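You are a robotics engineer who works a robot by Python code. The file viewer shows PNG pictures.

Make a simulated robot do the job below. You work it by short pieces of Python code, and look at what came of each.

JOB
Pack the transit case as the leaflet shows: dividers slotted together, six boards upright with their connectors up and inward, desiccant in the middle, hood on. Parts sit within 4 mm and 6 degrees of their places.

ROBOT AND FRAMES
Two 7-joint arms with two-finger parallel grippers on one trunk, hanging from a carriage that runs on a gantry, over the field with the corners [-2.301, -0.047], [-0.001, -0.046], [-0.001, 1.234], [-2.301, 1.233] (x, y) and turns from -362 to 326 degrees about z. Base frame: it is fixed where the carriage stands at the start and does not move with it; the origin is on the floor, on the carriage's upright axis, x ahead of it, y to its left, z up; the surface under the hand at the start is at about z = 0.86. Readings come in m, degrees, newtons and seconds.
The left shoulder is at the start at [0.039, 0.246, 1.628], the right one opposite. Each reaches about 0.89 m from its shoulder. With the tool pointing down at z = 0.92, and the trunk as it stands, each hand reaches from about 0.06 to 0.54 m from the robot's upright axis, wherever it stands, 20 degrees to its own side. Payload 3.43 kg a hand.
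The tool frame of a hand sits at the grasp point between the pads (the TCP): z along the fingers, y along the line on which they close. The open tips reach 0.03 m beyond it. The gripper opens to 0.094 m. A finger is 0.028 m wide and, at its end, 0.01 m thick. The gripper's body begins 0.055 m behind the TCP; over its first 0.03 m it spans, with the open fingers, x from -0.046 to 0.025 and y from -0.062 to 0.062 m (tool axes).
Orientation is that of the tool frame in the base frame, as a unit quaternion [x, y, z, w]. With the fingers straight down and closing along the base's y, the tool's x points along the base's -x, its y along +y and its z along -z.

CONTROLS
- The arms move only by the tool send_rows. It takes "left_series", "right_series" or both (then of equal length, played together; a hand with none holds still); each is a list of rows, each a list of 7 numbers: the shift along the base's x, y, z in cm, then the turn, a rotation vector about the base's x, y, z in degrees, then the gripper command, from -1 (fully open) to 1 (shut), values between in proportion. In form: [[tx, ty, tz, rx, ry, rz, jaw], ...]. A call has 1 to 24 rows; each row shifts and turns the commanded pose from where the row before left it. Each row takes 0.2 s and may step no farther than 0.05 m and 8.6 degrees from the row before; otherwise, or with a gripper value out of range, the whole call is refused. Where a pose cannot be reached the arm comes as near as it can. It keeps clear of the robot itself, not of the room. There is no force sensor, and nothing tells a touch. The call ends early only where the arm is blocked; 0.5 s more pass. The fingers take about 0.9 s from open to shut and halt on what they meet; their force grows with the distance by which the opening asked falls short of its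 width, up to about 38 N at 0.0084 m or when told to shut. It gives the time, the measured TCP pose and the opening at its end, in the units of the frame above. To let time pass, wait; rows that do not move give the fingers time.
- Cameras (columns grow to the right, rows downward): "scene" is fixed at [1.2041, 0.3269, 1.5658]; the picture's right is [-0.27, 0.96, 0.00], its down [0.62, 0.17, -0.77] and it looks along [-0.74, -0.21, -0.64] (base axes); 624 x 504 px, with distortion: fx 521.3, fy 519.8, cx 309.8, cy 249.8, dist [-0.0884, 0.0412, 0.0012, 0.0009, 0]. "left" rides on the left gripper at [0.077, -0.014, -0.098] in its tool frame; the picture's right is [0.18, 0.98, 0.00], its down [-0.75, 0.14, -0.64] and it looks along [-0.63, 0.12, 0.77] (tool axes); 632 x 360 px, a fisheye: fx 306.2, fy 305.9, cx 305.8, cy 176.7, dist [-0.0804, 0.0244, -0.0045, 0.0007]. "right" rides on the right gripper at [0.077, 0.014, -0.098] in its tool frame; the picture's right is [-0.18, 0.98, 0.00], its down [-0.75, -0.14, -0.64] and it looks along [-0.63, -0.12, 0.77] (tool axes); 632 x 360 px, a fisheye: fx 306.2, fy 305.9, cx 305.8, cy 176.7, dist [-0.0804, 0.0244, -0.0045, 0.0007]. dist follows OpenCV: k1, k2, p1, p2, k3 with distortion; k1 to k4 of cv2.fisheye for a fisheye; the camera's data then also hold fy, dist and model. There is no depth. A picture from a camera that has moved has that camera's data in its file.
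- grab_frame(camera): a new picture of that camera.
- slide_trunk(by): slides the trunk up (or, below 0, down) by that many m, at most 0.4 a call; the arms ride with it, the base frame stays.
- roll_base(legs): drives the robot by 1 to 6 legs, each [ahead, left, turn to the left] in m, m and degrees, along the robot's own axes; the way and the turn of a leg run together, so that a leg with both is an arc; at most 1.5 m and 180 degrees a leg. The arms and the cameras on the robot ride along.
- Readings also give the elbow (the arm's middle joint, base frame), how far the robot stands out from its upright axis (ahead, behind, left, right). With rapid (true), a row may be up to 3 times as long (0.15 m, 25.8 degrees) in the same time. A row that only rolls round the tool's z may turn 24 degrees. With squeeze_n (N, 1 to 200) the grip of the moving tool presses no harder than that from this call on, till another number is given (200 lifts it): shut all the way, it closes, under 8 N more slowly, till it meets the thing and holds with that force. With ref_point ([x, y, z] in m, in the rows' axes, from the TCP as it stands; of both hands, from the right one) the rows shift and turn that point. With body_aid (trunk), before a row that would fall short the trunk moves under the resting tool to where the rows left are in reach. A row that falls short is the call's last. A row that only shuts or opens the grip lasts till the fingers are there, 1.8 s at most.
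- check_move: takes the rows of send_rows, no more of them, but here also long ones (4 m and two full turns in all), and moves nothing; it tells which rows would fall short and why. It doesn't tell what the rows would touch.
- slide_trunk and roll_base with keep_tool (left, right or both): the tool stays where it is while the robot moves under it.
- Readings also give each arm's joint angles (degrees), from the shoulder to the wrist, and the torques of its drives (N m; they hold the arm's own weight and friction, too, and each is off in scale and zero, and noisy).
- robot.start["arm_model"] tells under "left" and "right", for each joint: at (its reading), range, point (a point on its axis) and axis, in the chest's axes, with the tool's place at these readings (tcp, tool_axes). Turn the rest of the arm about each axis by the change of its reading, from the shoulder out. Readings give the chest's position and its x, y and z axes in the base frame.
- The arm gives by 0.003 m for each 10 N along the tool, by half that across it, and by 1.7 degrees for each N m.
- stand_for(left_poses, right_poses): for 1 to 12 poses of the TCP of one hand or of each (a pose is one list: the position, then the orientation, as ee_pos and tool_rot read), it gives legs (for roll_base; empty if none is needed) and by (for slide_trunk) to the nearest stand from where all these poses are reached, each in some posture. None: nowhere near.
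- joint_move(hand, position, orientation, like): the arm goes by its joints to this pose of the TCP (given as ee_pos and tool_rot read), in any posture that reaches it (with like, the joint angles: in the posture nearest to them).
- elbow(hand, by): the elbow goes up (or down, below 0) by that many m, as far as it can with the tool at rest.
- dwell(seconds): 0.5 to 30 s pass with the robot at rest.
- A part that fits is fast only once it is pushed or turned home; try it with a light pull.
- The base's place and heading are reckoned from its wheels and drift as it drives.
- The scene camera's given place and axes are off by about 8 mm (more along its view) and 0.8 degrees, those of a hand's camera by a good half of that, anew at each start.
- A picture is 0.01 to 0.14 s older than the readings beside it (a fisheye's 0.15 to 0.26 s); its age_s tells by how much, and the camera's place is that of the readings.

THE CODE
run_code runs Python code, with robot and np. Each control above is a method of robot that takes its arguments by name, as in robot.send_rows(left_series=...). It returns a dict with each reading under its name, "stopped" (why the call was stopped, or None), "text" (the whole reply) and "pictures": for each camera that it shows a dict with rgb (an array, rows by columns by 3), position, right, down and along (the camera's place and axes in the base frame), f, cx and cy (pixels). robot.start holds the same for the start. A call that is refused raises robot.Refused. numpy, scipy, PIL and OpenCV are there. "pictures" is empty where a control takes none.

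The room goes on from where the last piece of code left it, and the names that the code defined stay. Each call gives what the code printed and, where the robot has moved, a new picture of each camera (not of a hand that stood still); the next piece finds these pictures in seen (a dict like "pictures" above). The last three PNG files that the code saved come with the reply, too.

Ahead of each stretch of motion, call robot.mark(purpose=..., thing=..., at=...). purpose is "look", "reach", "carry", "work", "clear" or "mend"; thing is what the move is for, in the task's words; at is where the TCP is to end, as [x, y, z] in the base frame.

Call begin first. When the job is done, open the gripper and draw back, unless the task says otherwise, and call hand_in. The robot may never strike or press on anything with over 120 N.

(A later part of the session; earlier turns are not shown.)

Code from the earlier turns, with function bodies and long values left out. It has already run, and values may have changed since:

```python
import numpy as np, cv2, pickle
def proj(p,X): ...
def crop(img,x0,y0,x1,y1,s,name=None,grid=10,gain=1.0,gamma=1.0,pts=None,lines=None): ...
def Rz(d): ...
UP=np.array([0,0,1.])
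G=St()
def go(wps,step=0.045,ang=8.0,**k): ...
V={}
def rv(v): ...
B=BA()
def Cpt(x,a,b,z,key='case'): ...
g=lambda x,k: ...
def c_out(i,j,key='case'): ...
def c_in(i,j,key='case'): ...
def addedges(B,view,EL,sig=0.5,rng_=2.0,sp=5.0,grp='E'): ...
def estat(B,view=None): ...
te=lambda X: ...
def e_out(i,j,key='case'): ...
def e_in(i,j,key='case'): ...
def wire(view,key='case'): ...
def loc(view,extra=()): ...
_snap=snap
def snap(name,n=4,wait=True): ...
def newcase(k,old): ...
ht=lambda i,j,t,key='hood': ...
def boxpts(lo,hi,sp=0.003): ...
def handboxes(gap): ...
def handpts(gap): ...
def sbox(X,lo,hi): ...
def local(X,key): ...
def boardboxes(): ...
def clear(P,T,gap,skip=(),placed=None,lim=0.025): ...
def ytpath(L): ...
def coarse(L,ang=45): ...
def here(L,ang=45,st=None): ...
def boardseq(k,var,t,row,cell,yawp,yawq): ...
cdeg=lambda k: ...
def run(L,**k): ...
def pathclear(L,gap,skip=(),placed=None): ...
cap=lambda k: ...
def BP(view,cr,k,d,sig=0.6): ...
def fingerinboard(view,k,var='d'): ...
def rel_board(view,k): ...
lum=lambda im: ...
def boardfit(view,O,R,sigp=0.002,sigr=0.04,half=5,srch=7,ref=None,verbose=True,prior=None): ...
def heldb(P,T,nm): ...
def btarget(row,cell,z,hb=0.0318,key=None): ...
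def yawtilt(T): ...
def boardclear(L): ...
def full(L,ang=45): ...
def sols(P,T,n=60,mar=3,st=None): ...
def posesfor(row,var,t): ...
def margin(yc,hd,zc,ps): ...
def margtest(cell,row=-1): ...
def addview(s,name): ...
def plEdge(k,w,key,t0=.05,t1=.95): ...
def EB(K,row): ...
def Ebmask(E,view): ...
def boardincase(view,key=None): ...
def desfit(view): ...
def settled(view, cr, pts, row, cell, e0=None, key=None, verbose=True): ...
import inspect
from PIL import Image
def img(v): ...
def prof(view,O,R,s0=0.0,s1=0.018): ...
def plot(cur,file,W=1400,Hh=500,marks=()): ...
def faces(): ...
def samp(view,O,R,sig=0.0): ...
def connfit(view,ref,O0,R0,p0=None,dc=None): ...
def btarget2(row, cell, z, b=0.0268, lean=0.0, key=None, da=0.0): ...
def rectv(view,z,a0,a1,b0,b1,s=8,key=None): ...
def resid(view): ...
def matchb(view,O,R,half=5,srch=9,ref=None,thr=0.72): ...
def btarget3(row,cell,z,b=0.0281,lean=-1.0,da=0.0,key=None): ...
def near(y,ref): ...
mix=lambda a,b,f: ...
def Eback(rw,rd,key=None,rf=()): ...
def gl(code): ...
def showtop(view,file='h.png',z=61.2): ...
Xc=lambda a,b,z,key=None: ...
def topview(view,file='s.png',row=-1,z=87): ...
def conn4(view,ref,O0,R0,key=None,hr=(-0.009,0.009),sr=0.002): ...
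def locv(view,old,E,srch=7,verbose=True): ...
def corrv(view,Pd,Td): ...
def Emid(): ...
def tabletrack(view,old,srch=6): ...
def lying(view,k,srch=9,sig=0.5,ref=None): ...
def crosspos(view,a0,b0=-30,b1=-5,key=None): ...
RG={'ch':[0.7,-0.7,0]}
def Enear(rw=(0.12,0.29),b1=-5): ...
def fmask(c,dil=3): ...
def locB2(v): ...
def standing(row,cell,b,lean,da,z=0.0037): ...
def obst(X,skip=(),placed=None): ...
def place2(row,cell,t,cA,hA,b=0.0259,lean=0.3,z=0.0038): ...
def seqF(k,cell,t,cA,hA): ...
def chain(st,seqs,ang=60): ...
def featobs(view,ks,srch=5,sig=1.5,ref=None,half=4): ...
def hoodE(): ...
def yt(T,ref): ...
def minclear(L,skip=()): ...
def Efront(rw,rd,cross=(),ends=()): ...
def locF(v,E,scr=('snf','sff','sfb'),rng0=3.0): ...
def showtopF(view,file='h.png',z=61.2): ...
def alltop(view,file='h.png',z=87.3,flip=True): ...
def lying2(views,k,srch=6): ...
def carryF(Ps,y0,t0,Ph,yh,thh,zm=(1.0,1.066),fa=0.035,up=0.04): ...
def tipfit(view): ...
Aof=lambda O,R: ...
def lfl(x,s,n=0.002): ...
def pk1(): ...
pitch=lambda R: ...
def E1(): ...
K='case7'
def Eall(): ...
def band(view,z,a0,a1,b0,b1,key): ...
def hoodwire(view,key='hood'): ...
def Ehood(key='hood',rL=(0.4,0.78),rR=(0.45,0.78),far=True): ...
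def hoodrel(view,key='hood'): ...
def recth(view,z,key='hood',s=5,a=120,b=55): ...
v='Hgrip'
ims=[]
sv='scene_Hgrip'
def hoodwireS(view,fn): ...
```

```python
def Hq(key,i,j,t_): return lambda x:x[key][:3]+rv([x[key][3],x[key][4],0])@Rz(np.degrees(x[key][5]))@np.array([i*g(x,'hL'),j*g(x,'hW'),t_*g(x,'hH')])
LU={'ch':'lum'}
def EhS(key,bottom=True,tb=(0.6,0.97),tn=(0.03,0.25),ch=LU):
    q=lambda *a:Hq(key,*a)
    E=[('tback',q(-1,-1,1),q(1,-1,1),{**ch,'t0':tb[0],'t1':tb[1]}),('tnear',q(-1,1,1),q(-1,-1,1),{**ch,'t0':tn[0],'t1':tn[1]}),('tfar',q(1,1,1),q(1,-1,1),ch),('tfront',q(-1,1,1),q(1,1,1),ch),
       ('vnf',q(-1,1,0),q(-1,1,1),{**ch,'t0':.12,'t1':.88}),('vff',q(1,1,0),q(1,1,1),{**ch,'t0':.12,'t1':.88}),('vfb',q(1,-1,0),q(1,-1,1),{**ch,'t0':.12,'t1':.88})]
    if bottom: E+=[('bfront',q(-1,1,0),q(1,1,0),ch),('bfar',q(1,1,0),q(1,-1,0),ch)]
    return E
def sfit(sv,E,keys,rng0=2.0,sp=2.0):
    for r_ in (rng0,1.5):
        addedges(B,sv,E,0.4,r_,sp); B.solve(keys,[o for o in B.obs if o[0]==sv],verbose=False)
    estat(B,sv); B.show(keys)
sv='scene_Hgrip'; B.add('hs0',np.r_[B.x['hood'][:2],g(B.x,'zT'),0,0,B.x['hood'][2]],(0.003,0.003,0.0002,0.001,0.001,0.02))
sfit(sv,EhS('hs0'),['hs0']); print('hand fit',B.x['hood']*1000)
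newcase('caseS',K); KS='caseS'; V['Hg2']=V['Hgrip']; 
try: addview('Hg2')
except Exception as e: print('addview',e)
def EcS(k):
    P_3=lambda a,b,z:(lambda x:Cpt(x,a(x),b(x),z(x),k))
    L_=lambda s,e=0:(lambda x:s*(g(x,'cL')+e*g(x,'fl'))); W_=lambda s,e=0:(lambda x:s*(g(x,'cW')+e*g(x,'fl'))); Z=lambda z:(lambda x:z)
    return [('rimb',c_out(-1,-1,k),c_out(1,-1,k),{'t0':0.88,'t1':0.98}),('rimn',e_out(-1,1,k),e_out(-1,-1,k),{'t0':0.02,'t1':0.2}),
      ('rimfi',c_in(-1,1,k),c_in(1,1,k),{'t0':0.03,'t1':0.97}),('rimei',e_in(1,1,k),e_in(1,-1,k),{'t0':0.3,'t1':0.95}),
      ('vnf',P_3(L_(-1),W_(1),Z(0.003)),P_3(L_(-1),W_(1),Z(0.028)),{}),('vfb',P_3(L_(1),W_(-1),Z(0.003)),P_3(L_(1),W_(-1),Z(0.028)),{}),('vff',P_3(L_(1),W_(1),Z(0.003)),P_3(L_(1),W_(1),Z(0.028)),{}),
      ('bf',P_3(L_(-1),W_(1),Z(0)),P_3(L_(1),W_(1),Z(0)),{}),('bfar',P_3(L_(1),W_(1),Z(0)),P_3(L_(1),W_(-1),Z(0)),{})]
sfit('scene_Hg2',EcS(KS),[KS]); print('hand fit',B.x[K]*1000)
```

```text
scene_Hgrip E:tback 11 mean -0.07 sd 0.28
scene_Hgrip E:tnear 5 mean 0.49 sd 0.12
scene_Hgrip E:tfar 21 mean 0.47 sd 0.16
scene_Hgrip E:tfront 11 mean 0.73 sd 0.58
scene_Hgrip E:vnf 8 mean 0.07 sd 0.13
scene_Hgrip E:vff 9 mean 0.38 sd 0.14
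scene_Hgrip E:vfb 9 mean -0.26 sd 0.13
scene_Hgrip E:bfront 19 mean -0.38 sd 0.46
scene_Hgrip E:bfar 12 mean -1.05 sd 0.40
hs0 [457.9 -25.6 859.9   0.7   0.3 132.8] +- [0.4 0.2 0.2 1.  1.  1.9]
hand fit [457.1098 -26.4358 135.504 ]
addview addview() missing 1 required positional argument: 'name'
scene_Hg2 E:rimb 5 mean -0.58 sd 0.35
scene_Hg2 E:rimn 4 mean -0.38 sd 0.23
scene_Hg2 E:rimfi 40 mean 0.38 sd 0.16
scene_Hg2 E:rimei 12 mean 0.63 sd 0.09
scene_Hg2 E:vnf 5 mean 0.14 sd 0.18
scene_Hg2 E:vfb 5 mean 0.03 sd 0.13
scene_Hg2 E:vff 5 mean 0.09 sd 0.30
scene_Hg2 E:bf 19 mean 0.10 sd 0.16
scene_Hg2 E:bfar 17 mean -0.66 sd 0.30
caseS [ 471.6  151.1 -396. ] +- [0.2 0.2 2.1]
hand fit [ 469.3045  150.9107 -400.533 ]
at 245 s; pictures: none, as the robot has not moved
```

```python
v='Hgrip'; E=Ehood(rL=(0.55,0.82),rR=(0.3,0.82),far=False); addedges(B,v,E,0.5,4); loc(v); addedges(B,v,E); loc(v); B.show(['d_'+v]); estat(B,v); GO,GR=hoodrel(v)
def htarget(z,da=0,db=0,pitch=0,roll=0,key=None):
    key=key or K; cy=np.degrees(B.x[key][2]); R=Rz(cy)@rv([np.radians(roll),np.radians(pitch),0]); O=Cpt(B.x,da,db,z,key); T=R@GR.T; return O-T@GO,T
def hoodpts():
    hL_,hW_,hH_=g(B.x,'hL'),g(B.x,'hW')+0.0005,g(B.x,'hH'); return boxpts((-hL_,-hW_,0),(hL_,hW_,hH_),0.005)@GR.T+GO
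G.hood=False
def hoodclear(L):
    X=hoodpts(); best={}
    for w in ytpath(L):
        for k_,d in obst(X@w[1].T+w[0]).items(): best[k_]=min(best.get(k_,1),d.min())
    return {k_:round(d*1000) for k_,d in best.items() if d<0.03}
P1,T1=htarget(0.103,0.0,-0.10); y1,t1_=yt(T1,157); y0,t0=yt(G.cT,188); Ps=G.cP.copy()
L=[(Ps,y0,t0),(Ps+UP*0.015,y0,t0,1.0,0.015),(Ps+UP*0.06+[-0.004,0.008,0],y0-5,t0,1.0,0.03),(mix(Ps,P1,0.6)*[1,1,0]+UP*(P1[2]-0.002),y1+4,t1_,1.0,0.03),(P1,y1,t1_,1.0,0.02)]
P2,T2=htarget(0.103); P3,_=htarget(0.040)
txt=full(L+[(P2,y1,t1_),(P3,y1,t1_),(P3+UP*0.09,y1,t1_)],15); print(len(ytpath(L)),hoodclear(L),hoodclear([(P1,y1,t1_),(P2,y1,t1_,1,0.01)]),pathclear(L,0.016),txt)
assert 'every row' in txt
robot.mark(purpose='carry',thing='hood',at=[float(v_) for v_ in P3])
run(L)
v='S1'; snap(v,n=16)
def heldhood(view): Pt,Tt=B.tool(view); return lambda i,j,t_:Pt+Tt@(GO+GR@np.array([i*g(B.x,'hL'),j*g(B.x,'hW'),t_*g(B.x,'hH')]))
crop(img(v),0,0,632,360,2,'h.png',grid=50,lines=wire(v,K)); crop(V[v]['scene']['rgb'],190,160,390,335,6,'s.png',lines=hoodwireS('scene_'+v,heldhood(v)))
```

```text
d_Hgrip [-0.   0.2 -1.6 -0.1  0.1 -1.2] +- [1.5 0.3 0.2 2.6 2.5 2.7]
Hgrip E:hL 25 mean -0.05 sd 0.16
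Hgrip E:hR 36 mean 0.05 sd 0.12
TCP in hood [ 0.3 -0.  88.6] tool axes dev deg [-0.07 -0.07 -0.07]
9 {'table': 10} {'p-11': 16, 'p-10': 16, 'p-1-1': 16, 'p11': 16, 'p10': 16, 'p1-1': 16}  every row is in reach
t 246.8 stopped None P [0.4306 0.0605 1.0517] err mm [0.  1.8 0.3] deg [-0.04  0.31 -0.05] gap 0.0156 q [-43.4  96.4 -57.4 122.5  12.2 -27.    5.7] elbow [0.5759, 0.0776, 1.5705] tau [-3.1, 11.65, -1.32, 2.24, -0.13, 0.08, 0.0]
at 247 s; pictures: scene, right, h.png, s.png
```

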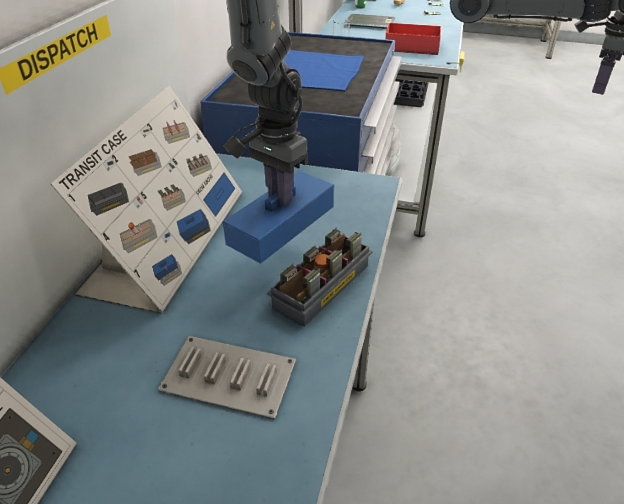

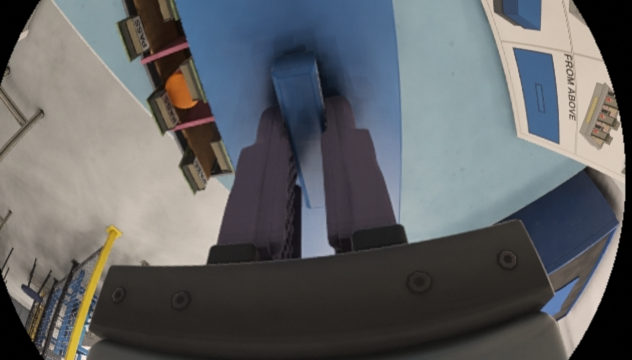

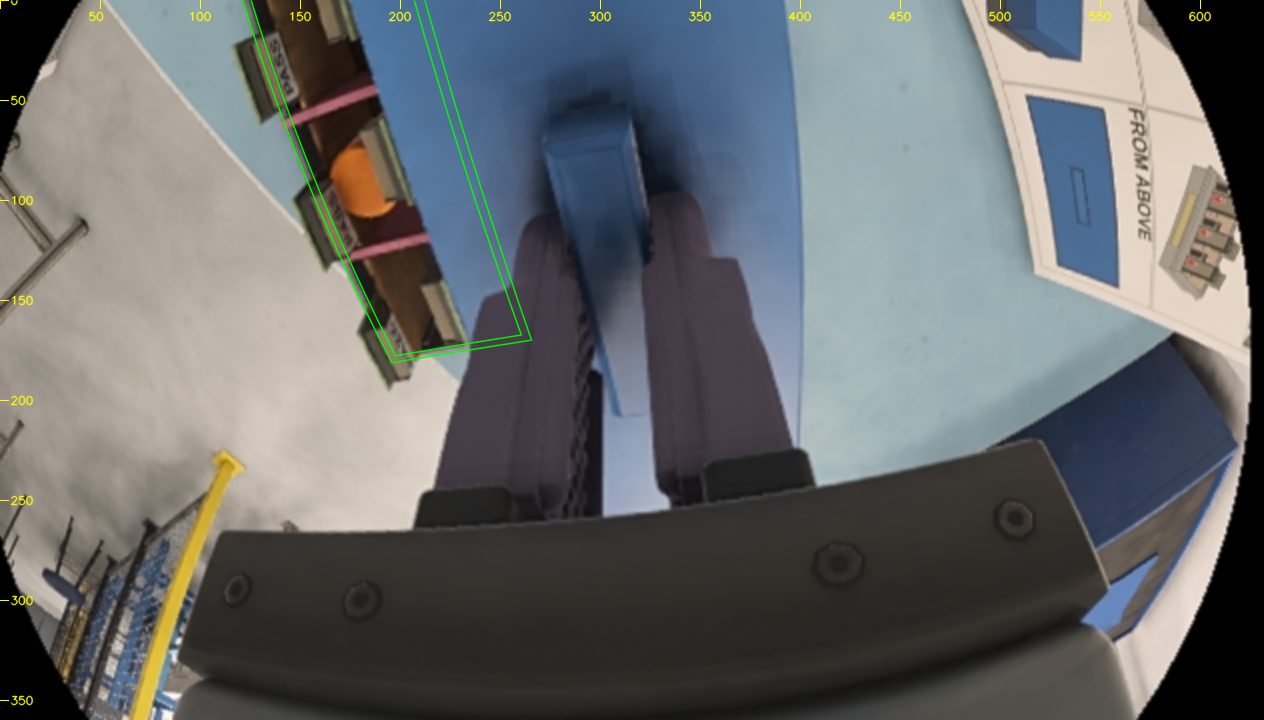

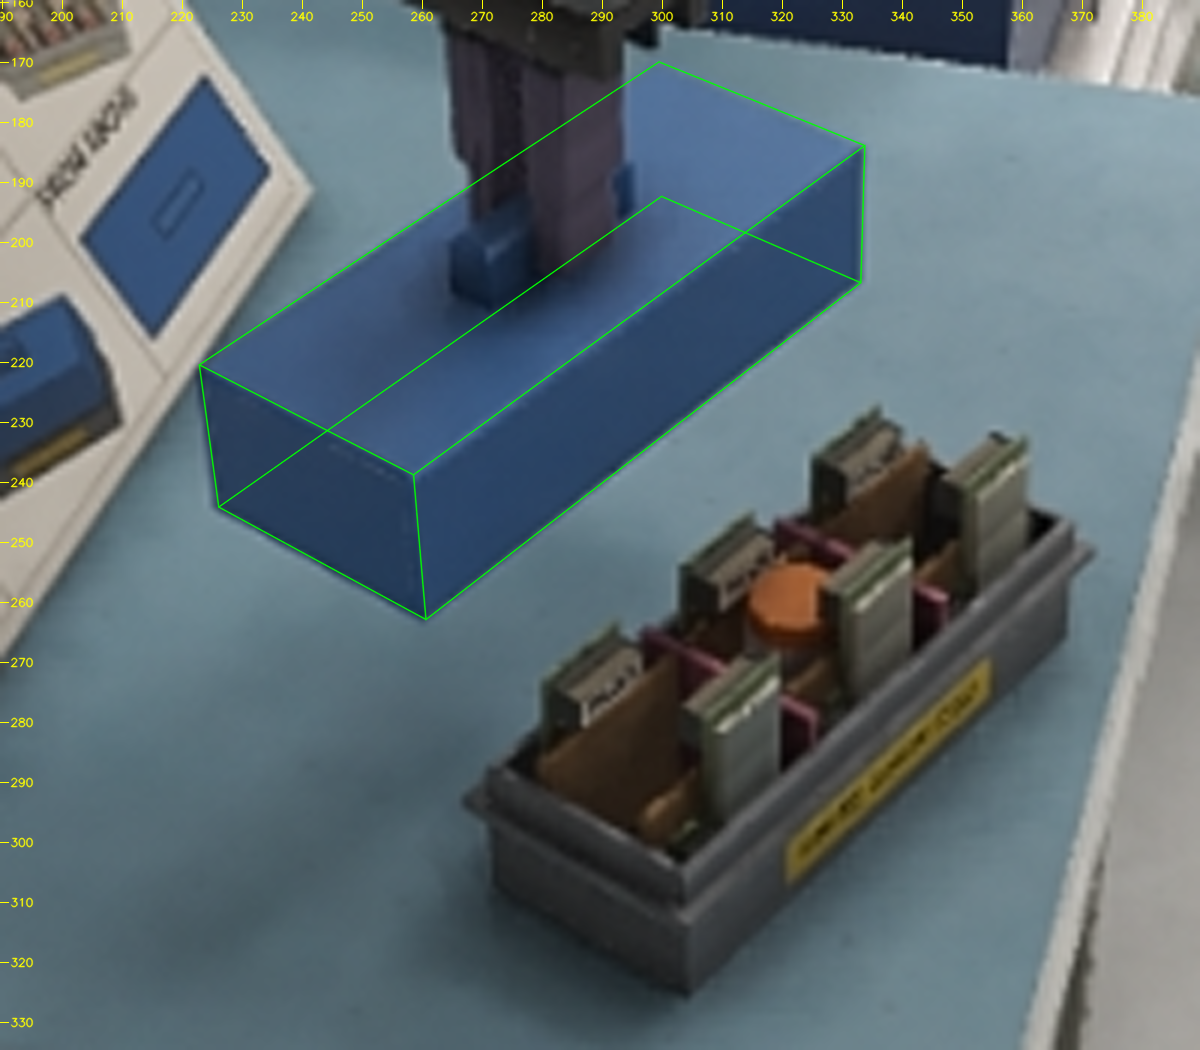

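```python
import inspect
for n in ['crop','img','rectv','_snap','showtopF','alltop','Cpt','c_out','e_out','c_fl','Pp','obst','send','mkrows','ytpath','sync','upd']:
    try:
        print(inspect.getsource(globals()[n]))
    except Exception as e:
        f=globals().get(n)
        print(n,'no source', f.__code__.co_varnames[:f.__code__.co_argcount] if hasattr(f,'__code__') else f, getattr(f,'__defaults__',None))
print([k for k in V.keys()][-14:])
print([m for m in dir(B) if not m.startswith('__')])
print([k for k in B.x.keys() if not k.startswith('v')][:200])
from PIL import Image
im=img('S1'); print(im.shape, im.dtype)
crop(im,0,0,632,360,2,'s1.png')
crop(img('scene_S1'),150,130,450,400,4,'s1s.png')
```

```text
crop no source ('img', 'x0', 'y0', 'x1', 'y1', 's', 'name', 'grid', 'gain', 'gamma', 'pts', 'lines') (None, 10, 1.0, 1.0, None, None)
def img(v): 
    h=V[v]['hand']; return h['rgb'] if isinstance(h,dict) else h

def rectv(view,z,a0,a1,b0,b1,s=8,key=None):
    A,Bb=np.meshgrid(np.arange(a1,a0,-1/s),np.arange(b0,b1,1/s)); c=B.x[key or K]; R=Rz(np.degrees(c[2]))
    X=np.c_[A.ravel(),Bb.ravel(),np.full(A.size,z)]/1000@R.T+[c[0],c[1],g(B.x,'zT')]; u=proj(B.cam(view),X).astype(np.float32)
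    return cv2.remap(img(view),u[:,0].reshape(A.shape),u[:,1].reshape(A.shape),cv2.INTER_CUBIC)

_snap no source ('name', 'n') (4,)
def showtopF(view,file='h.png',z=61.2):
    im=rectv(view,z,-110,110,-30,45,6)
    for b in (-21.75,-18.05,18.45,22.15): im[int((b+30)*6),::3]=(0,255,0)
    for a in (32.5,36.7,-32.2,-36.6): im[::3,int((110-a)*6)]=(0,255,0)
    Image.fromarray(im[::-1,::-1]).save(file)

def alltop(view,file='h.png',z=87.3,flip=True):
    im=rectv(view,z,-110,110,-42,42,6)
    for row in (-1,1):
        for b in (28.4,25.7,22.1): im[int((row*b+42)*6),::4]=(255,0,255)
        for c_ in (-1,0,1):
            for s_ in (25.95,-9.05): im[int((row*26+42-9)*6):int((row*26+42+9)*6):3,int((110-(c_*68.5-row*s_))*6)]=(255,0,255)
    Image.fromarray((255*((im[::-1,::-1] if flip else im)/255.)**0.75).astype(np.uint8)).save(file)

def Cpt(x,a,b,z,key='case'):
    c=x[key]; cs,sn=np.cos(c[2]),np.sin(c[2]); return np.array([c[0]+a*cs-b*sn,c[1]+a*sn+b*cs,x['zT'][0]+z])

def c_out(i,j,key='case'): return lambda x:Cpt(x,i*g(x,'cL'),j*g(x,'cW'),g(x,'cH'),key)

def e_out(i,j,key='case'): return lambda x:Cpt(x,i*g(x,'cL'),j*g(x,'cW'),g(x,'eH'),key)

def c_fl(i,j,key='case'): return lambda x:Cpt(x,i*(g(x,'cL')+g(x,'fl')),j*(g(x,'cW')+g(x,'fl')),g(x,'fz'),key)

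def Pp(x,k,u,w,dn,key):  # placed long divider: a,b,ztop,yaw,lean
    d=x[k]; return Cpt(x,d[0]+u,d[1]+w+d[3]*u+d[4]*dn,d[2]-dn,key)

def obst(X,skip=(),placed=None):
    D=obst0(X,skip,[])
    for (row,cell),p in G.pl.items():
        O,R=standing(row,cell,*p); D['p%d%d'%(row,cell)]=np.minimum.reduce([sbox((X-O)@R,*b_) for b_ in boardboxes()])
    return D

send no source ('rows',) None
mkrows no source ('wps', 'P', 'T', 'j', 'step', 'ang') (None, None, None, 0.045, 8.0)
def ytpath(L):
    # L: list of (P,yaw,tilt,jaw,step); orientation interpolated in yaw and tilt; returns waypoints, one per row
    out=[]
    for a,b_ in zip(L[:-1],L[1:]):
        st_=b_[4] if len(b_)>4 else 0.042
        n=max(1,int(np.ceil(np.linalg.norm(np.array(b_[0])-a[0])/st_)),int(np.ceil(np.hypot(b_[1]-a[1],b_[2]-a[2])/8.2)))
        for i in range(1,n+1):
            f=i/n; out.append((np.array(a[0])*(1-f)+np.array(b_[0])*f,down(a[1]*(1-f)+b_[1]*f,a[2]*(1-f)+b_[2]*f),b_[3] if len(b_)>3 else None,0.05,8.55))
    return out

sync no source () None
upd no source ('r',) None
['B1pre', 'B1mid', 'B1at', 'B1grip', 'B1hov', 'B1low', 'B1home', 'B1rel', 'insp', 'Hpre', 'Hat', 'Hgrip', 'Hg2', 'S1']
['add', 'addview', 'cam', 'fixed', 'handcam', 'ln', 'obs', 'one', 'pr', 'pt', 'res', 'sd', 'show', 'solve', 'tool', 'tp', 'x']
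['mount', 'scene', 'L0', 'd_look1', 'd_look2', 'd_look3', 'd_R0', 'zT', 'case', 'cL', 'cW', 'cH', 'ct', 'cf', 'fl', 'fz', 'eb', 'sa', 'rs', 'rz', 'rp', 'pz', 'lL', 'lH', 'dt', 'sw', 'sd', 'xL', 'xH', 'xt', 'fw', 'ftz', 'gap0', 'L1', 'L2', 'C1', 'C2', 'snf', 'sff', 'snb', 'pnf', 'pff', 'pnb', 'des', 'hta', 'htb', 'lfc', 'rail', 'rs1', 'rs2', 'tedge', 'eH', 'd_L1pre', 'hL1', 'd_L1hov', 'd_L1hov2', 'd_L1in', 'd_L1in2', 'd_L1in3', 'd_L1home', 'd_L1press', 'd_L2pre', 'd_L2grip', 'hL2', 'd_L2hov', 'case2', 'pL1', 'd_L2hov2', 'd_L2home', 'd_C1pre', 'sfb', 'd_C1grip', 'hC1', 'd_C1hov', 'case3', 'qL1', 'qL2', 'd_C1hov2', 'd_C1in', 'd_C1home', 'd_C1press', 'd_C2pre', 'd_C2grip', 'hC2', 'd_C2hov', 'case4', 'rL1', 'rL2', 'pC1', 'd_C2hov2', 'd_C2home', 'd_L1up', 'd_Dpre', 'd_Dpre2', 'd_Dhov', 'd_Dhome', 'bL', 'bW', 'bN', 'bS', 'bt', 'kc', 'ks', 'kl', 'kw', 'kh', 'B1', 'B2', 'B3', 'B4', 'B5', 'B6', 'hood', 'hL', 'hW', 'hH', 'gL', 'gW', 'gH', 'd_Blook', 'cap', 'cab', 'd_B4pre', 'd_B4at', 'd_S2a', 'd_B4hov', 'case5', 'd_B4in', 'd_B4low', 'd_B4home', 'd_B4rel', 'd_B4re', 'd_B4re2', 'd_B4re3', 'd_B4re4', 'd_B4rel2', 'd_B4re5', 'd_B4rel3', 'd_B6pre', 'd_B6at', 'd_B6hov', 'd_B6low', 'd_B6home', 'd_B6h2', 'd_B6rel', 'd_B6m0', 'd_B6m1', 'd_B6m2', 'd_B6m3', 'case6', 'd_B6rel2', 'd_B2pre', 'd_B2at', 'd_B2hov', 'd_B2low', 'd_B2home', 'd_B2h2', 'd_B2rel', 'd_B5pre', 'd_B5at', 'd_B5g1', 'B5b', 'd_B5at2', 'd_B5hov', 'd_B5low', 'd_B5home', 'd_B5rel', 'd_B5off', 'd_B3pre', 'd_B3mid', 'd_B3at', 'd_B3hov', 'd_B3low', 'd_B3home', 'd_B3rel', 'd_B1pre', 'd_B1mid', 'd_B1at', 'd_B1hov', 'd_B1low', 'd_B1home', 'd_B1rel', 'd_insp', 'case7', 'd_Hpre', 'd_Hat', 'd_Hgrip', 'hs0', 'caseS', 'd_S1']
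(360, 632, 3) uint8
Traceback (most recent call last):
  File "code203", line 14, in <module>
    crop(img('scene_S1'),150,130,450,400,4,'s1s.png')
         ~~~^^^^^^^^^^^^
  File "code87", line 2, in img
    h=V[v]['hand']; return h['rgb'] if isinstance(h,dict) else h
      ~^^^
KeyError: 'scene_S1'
at 247 s; pictures: s1.png
```

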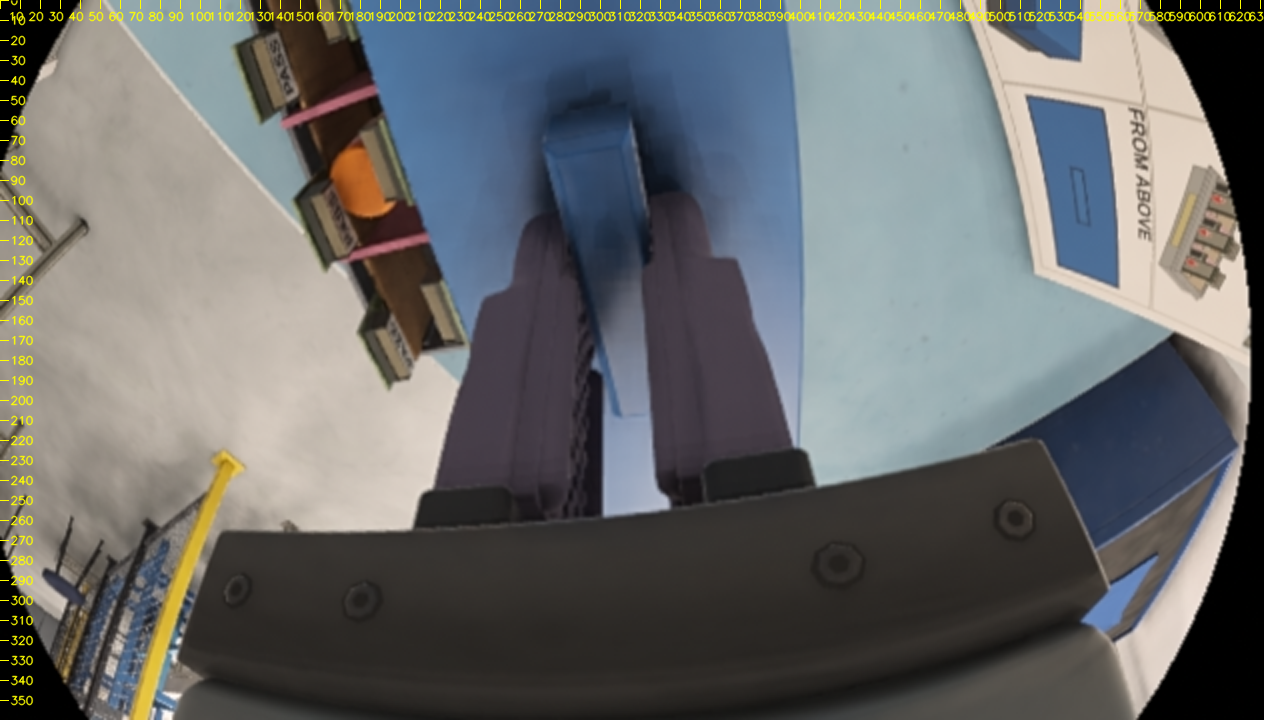

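```python
a=img('Hgrip').astype(float); b=img('S1').astype(float)
ov=np.stack([a.mean(2),b.mean(2),b.mean(2)],2)
crop(np.clip(ov*1.3,0,255).astype(np.uint8),160,0,440,260,4,'ov.png')
c=B.cam('S1')
ln=hoodwireS('S1',heldhood('S1'))[4:8]
def cl(a0,b0,z0,a1,b1,z1,key=None): return proj(c,np.linspace(Xc(a0,b0,z0,key)(B.x),Xc(a1,b1,z1,key)(B.x),12))
for a_ in (32.5,36.7,-32.2,-36.6): ln.append(cl(a_,-33,62.3,a_,33,62.3))
ln+=wire('S1',K)
ln.append(proj(c,np.linspace(te(0.3)(B.x),te(0.7)(B.x),30)))
crop(img('S1'),90,0,270,210,6,'s1.png',lines=ln,gamma=0.75)
crop(img('S1'),90,0,270,210,6,'s1b.png',gamma=0.75)
print(B.x['tedge'],B.sd.get('tedge') if hasattr(B.sd,'get') else None)
```

```text
[ 0.2466 -0.0001] None
at 247 s; pictures: ov.png, s1.png, s1b.png
```

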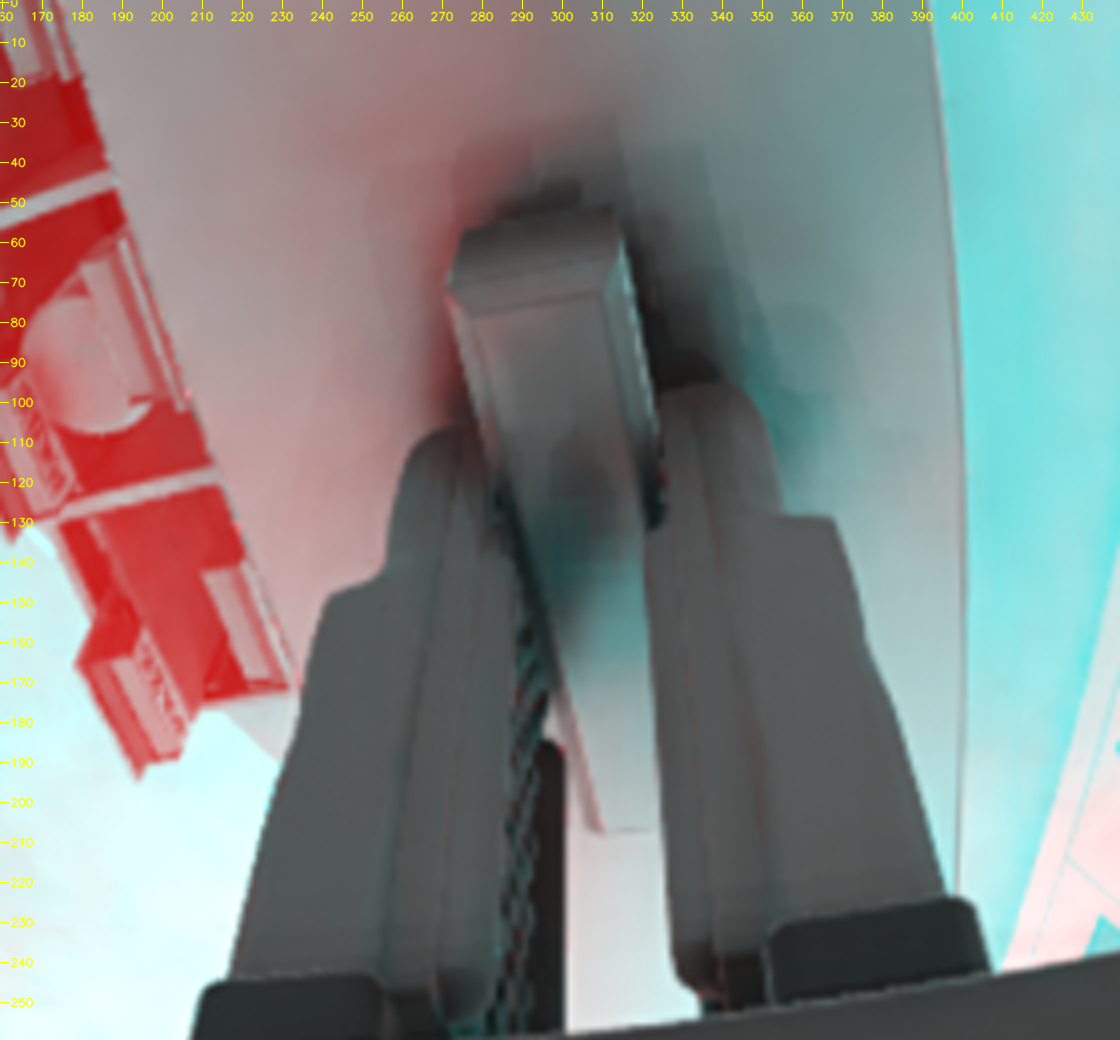

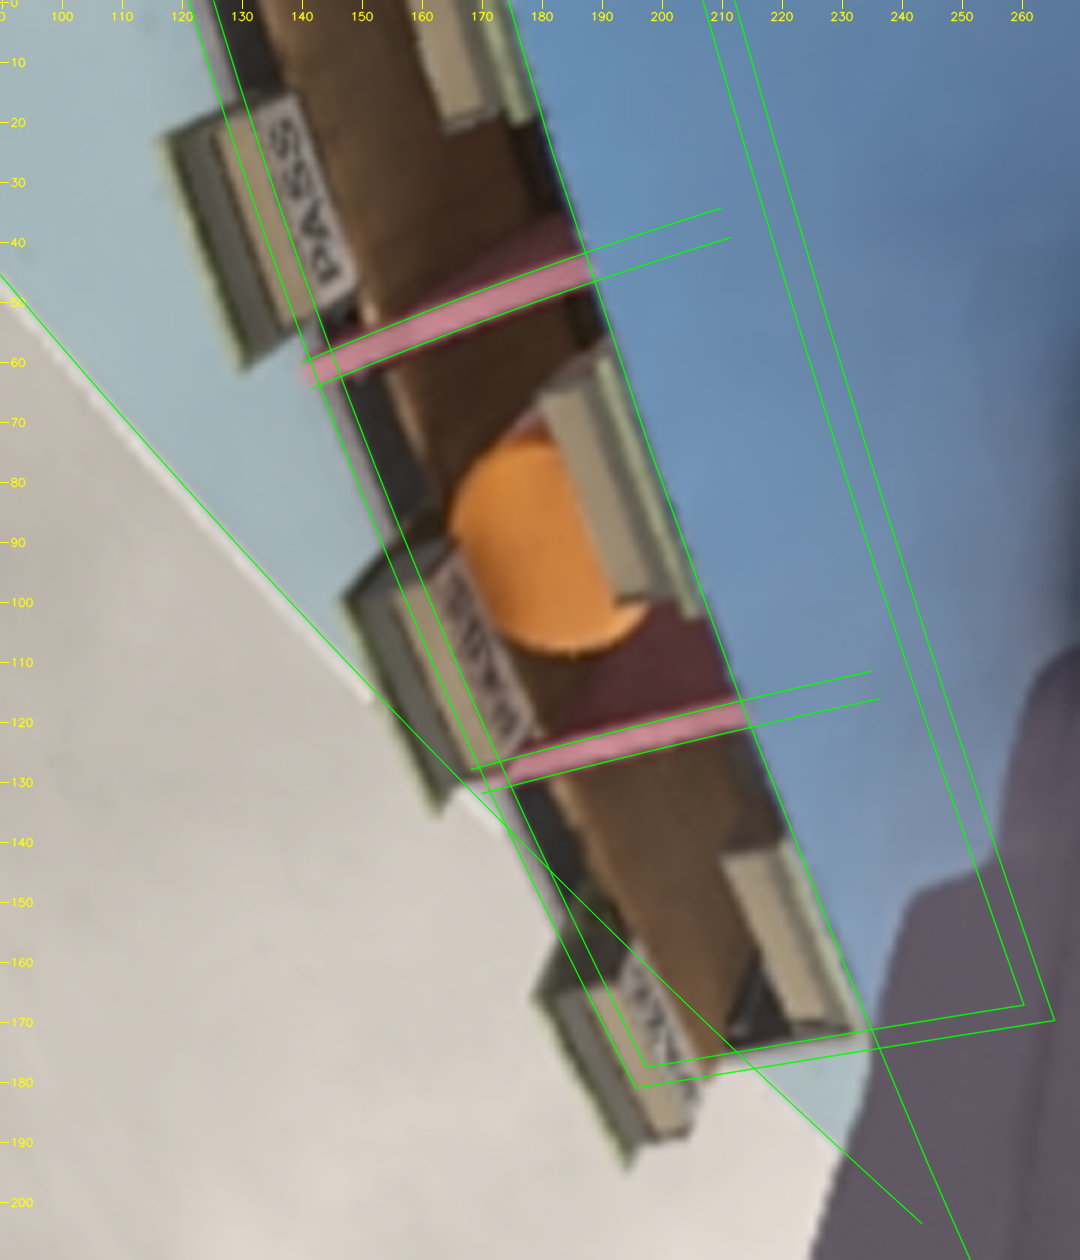

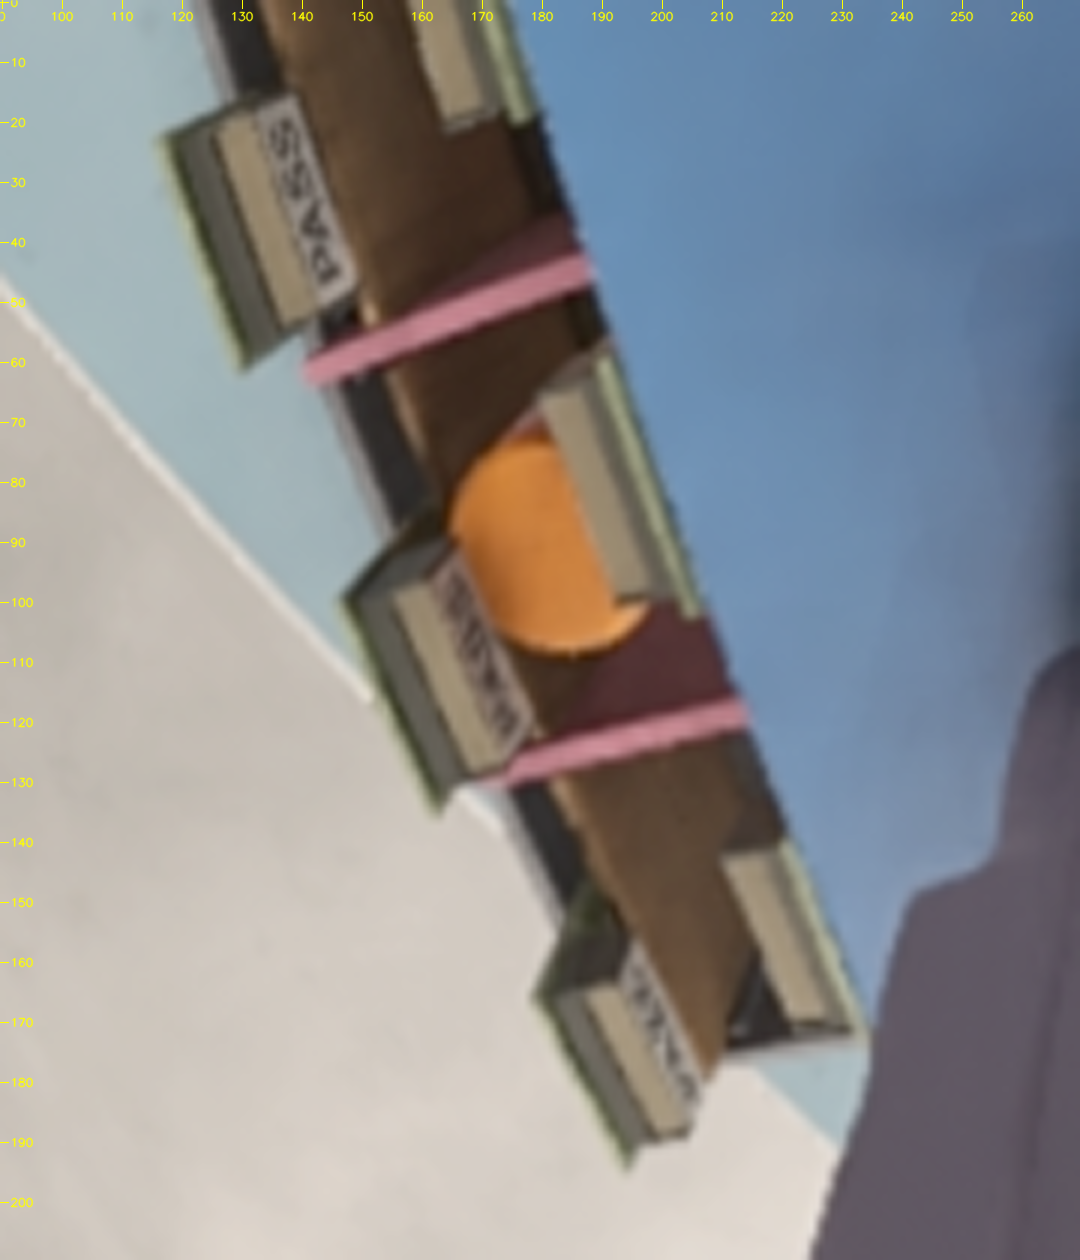

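```python
E=[('c1a',Xc(32.5,0,62.3),Xc(32.5,30,62.3),RG),('c1b',Xc(36.7,0,62.3),Xc(36.7,30,62.3),RG),('c2a',Xc(-32.2,0,62.3),Xc(-32.2,22,62.3),RG),('c2b',Xc(-36.6,0,62.3),Xc(-36.6,22,62.3),RG),
   ('ri1',c_in(-1,1,K),c_in(1,1,K),{**LU,'t0':0.25,'t1':0.32}),('ri2',c_in(-1,1,K),c_in(1,1,K),{**LU,'t0':0.55,'t1':0.63}),('ri3',c_in(-1,1,K),c_in(1,1,K),{**LU,'t0':0.84,'t1':0.9}),
   ('ro2',c_out(-1,1,K),c_out(1,1,K),{**LU,'t0':0.55,'t1':0.63}),('ro3',c_out(-1,1,K),c_out(1,1,K),{**LU,'t0':0.84,'t1':0.9}),
   ('ein',e_in(-1,1,K),e_in(-1,-1,K),{**LU,'t0':0.28,'t1':0.48})]
c=B.cam('S1'); ln=[]
for n_,f0,f1,o in E:
    t=np.linspace(o.get('t0',0.05),o.get('t1',0.95),6)[:,None]; ln.append(proj(c,f0(B.x)*(1-t)+f1(B.x)*t))
crop(img('S1'),90,0,270,210,6,'s1.png',lines=ln,gamma=0.75)
addedges(B,'S1',E,0.4,1.8,2.0); estat(B,'S1')
for k in ('cL','cW','cH','ct','eH','fl','fz','hL','hW','hH','gL','gW','gH'): print(k,np.round(B.x[k]*1000,2),end='; ')
```

```text
S1 E:c1a 15 mean -0.22 sd 0.08
S1 E:c1b 15 mean 0.32 sd 0.13
S1 E:c2a 10 mean 0.66 sd 0.07
S1 E:c2b 10 mean 0.37 sd 0.09
S1 E:ri1 6 mean -0.59 sd 0.81
S1 E:ri2 9 mean -0.97 sd 0.07
S1 E:ri3 5 mean -0.29 sd 0.93
S1 E:ro3 5 mean -0.25 sd 0.22
S1 E:ein 7 mean 0.09 sd 0.22
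cL [104.5]; cW [38.55]; cH [51.33]; ct [4.02]; eH [51.6]; fl [5.14]; fz [40.25]; hL [108.6]; hW [42.93]; hH [54.57]; gL [34.43]; gW [7.29]; gH [75.14];
at 247 s; pictures: s1.png
```

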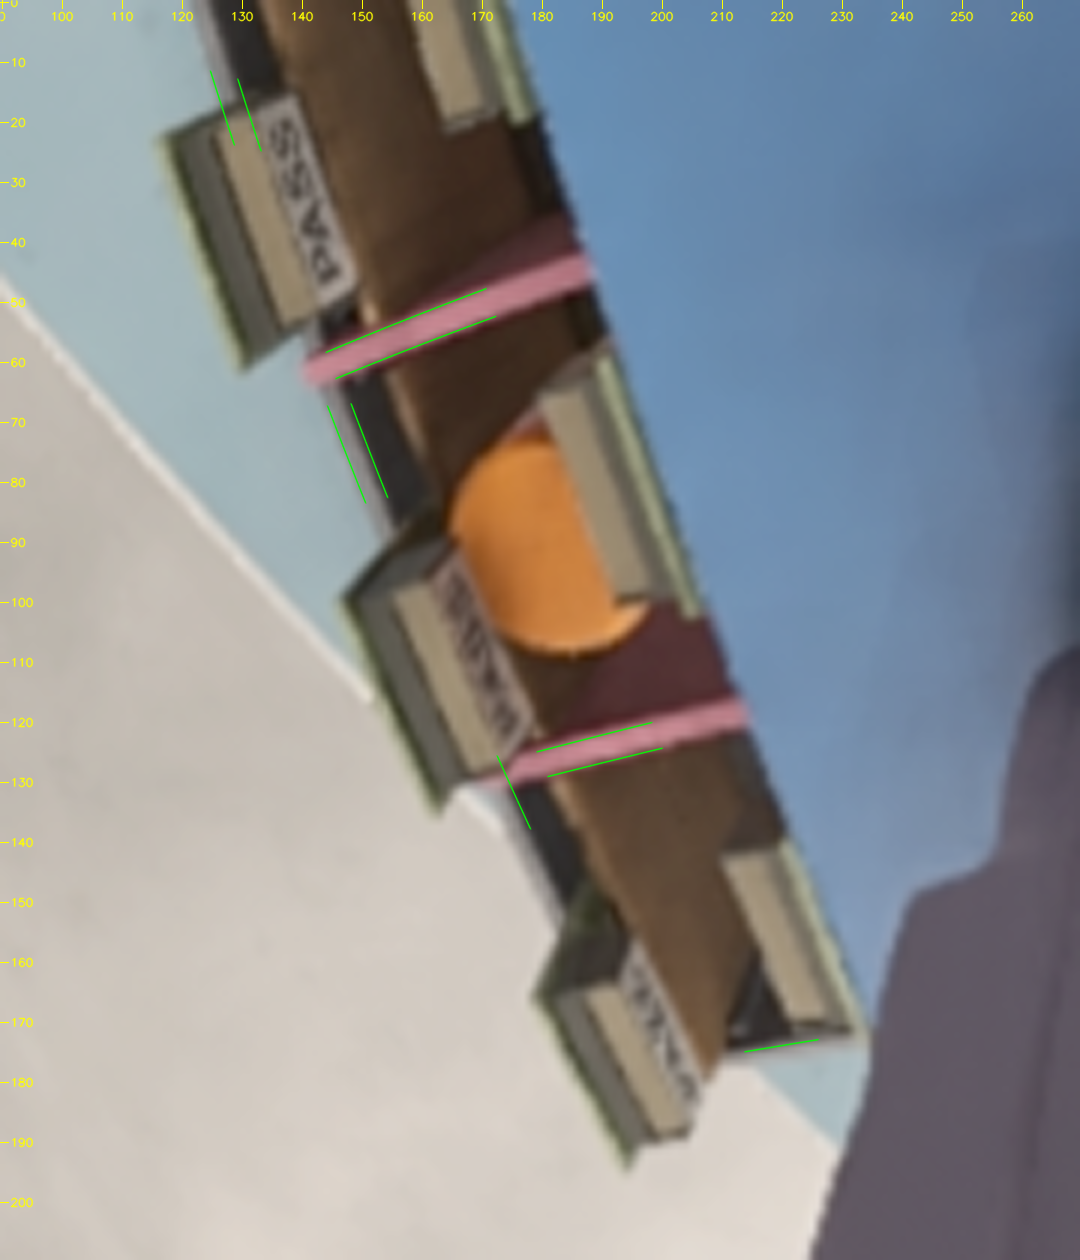

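```python
vs=['B1home','B1rel','insp','Hpre','Hgrip','S1']
M=np.vstack([np.hstack([img(v) for v in vs[i:i+2]]) for i in (0,2,4)])
Image.fromarray(M.astype(np.uint8)).save('m.png')
print(B.x['lfc'],B.x['hta'],B.x['htb'])
for v in vs: print(v,set(o[-1] for o in B.obs if o[0]==v))
```

```text
[ 0.6185 -0.1189  0.8628] [ 0.5711 -0.0539  0.9155] [0.5583 0.0302 0.9153]
B1home {'E:xf', 'E:end1', 'E:bi', 'E:rL1t10.0', 'screw snf', 'E:xn', 'E:fo'}
B1rel {'E:xf', 'E:end1', 'E:bi', 'E:rL1t10.0', 'screw snf', 'E:fo', 'E:rL2t10.0'}
insp {'E:bi0', 'E:end1', 'screw snb', 'E:fi', 'screw sfb', 'E:ffl', 'E:bi1', 'E:te1', 'E:bfl', 'E:end-1'}
Hpre {'E:hR', 'E:hL', 'E:hF'}
Hgrip {'E:hR', 'E:hL'}
S1 {'E:ri2', 'E:ein', 'E:c1a', 'E:c2a', 'E:c1b', 'E:ro3', 'E:ri3', 'E:c2b', 'E:ri1'}
at 247 s; pictures: m.png
```

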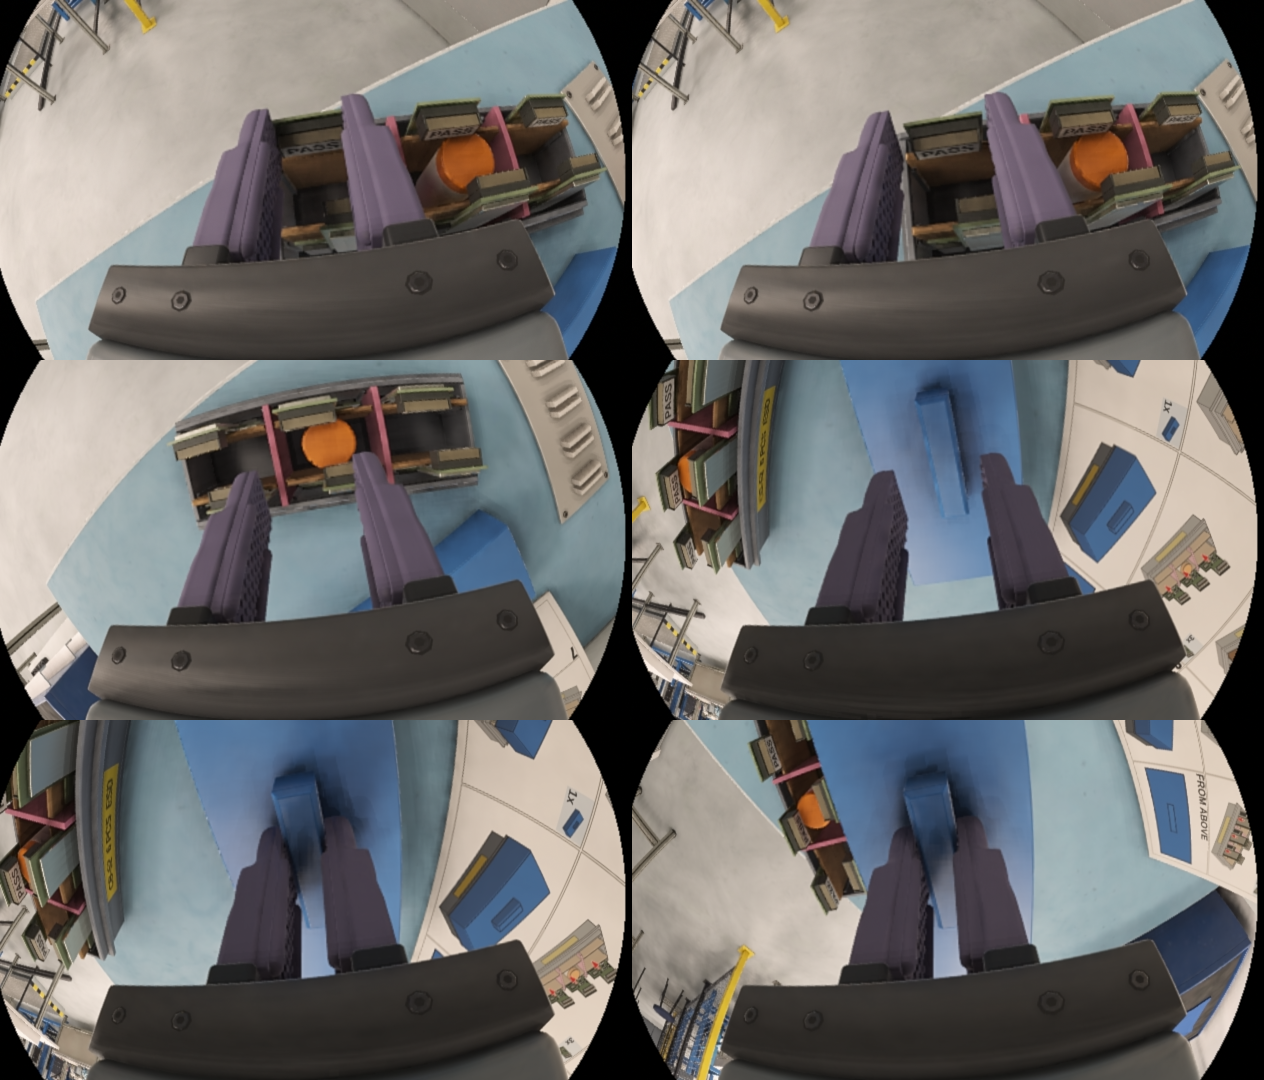

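```python
B.obs=[o for o in B.obs if o[0]!='S1']
E=[('c1a',Xc(32.5,0,62.3),Xc(32.5,30,62.3),RG),('c1b',Xc(36.7,0,62.3),Xc(36.7,30,62.3),RG),('c2a',Xc(-32.2,0,62.3),Xc(-32.2,22,62.3),RG),('c2b',Xc(-36.6,0,62.3),Xc(-36.6,22,62.3),RG),
   ('ri1',c_in(-1,1,K),c_in(1,1,K),{**LU,'t0':0.19,'t1':0.29}),('ri2',c_in(-1,1,K),c_in(1,1,K),{**LU,'t0':0.54,'t1':0.63}),('ri3',c_in(-1,1,K),c_in(1,1,K),{**LU,'t0':0.89,'t1':0.96}),
   ('ro2',c_out(-1,1,K),c_out(1,1,K),{'ch':[-0.7,0.7,0],'t0':0.54,'t1':0.63}),('ro3',c_out(-1,1,K),c_out(1,1,K),{'ch':[-0.7,0.7,0],'t0':0.88,'t1':0.94}),
   ('ein',e_in(-1,1,K),e_in(-1,-1,K),{**LU,'t0':0.28,'t1':0.48}),
   ('te1',te(0.475),te(0.56),{'ch':[-0.7,0.7,0]})]
c=B.cam('S1'); ln=[]
for n_,f0,f1,o in E:
    t=np.linspace(o.get('t0',0.05),o.get('t1',0.95),6)[:,None]; ln.append(proj(c,f0(B.x)*(1-t)+f1(B.x)*t))
crop(img('S1'),50,0,270,210,5,'s1.png',lines=ln,gamma=0.75)
addedges(B,'S1',E,0.4,2.2,2.0); estat(B,'S1')
estat(B,'insp')
c=B.cam('insp')
crop(img('insp'),40,0,340,240,4,'insp.png',lines=[proj(c,np.linspace(te(0.3)(B.x),te(0.7)(B.x),30))]+wire('insp',K),gamma=0.75)
```

```text
S1 E:c1a 15 mean -0.22 sd 0.08
S1 E:c1b 15 mean 0.32 sd 0.13
S1 E:c2a 10 mean 0.66 sd 0.07
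S1 E:c2b 10 mean 0.37 sd 0.09
S1 E:ri1 10 mean -0.90 sd 0.05
S1 E:ri2 10 mean -0.97 sd 0.06
S1 E:ri3 7 mean -0.91 sd 0.07
S1 E:ro2 10 mean -0.23 sd 0.13
S1 E:ro3 7 mean -0.01 sd 0.12
S1 E:ein 7 mean 0.09 sd 0.22
S1 E:te1 31 mean 0.04 sd 0.12
insp E:fi 39 mean -0.15 sd 1.29
insp E:bi0 9 mean 0.41 sd 0.07
insp E:bi1 11 mean 0.28 sd 0.05
insp E:end1 12 mean 0.31 sd 0.21
insp E:end-1 12 mean -0.31 sd 0.21
insp E:ffl 54 mean -0.35 sd 0.18
insp E:bfl 28 mean -0.12 sd 0.12
insp E:te1 34 mean -0.03 sd 0.11
at 247 s; pictures: s1.png, insp.png
```

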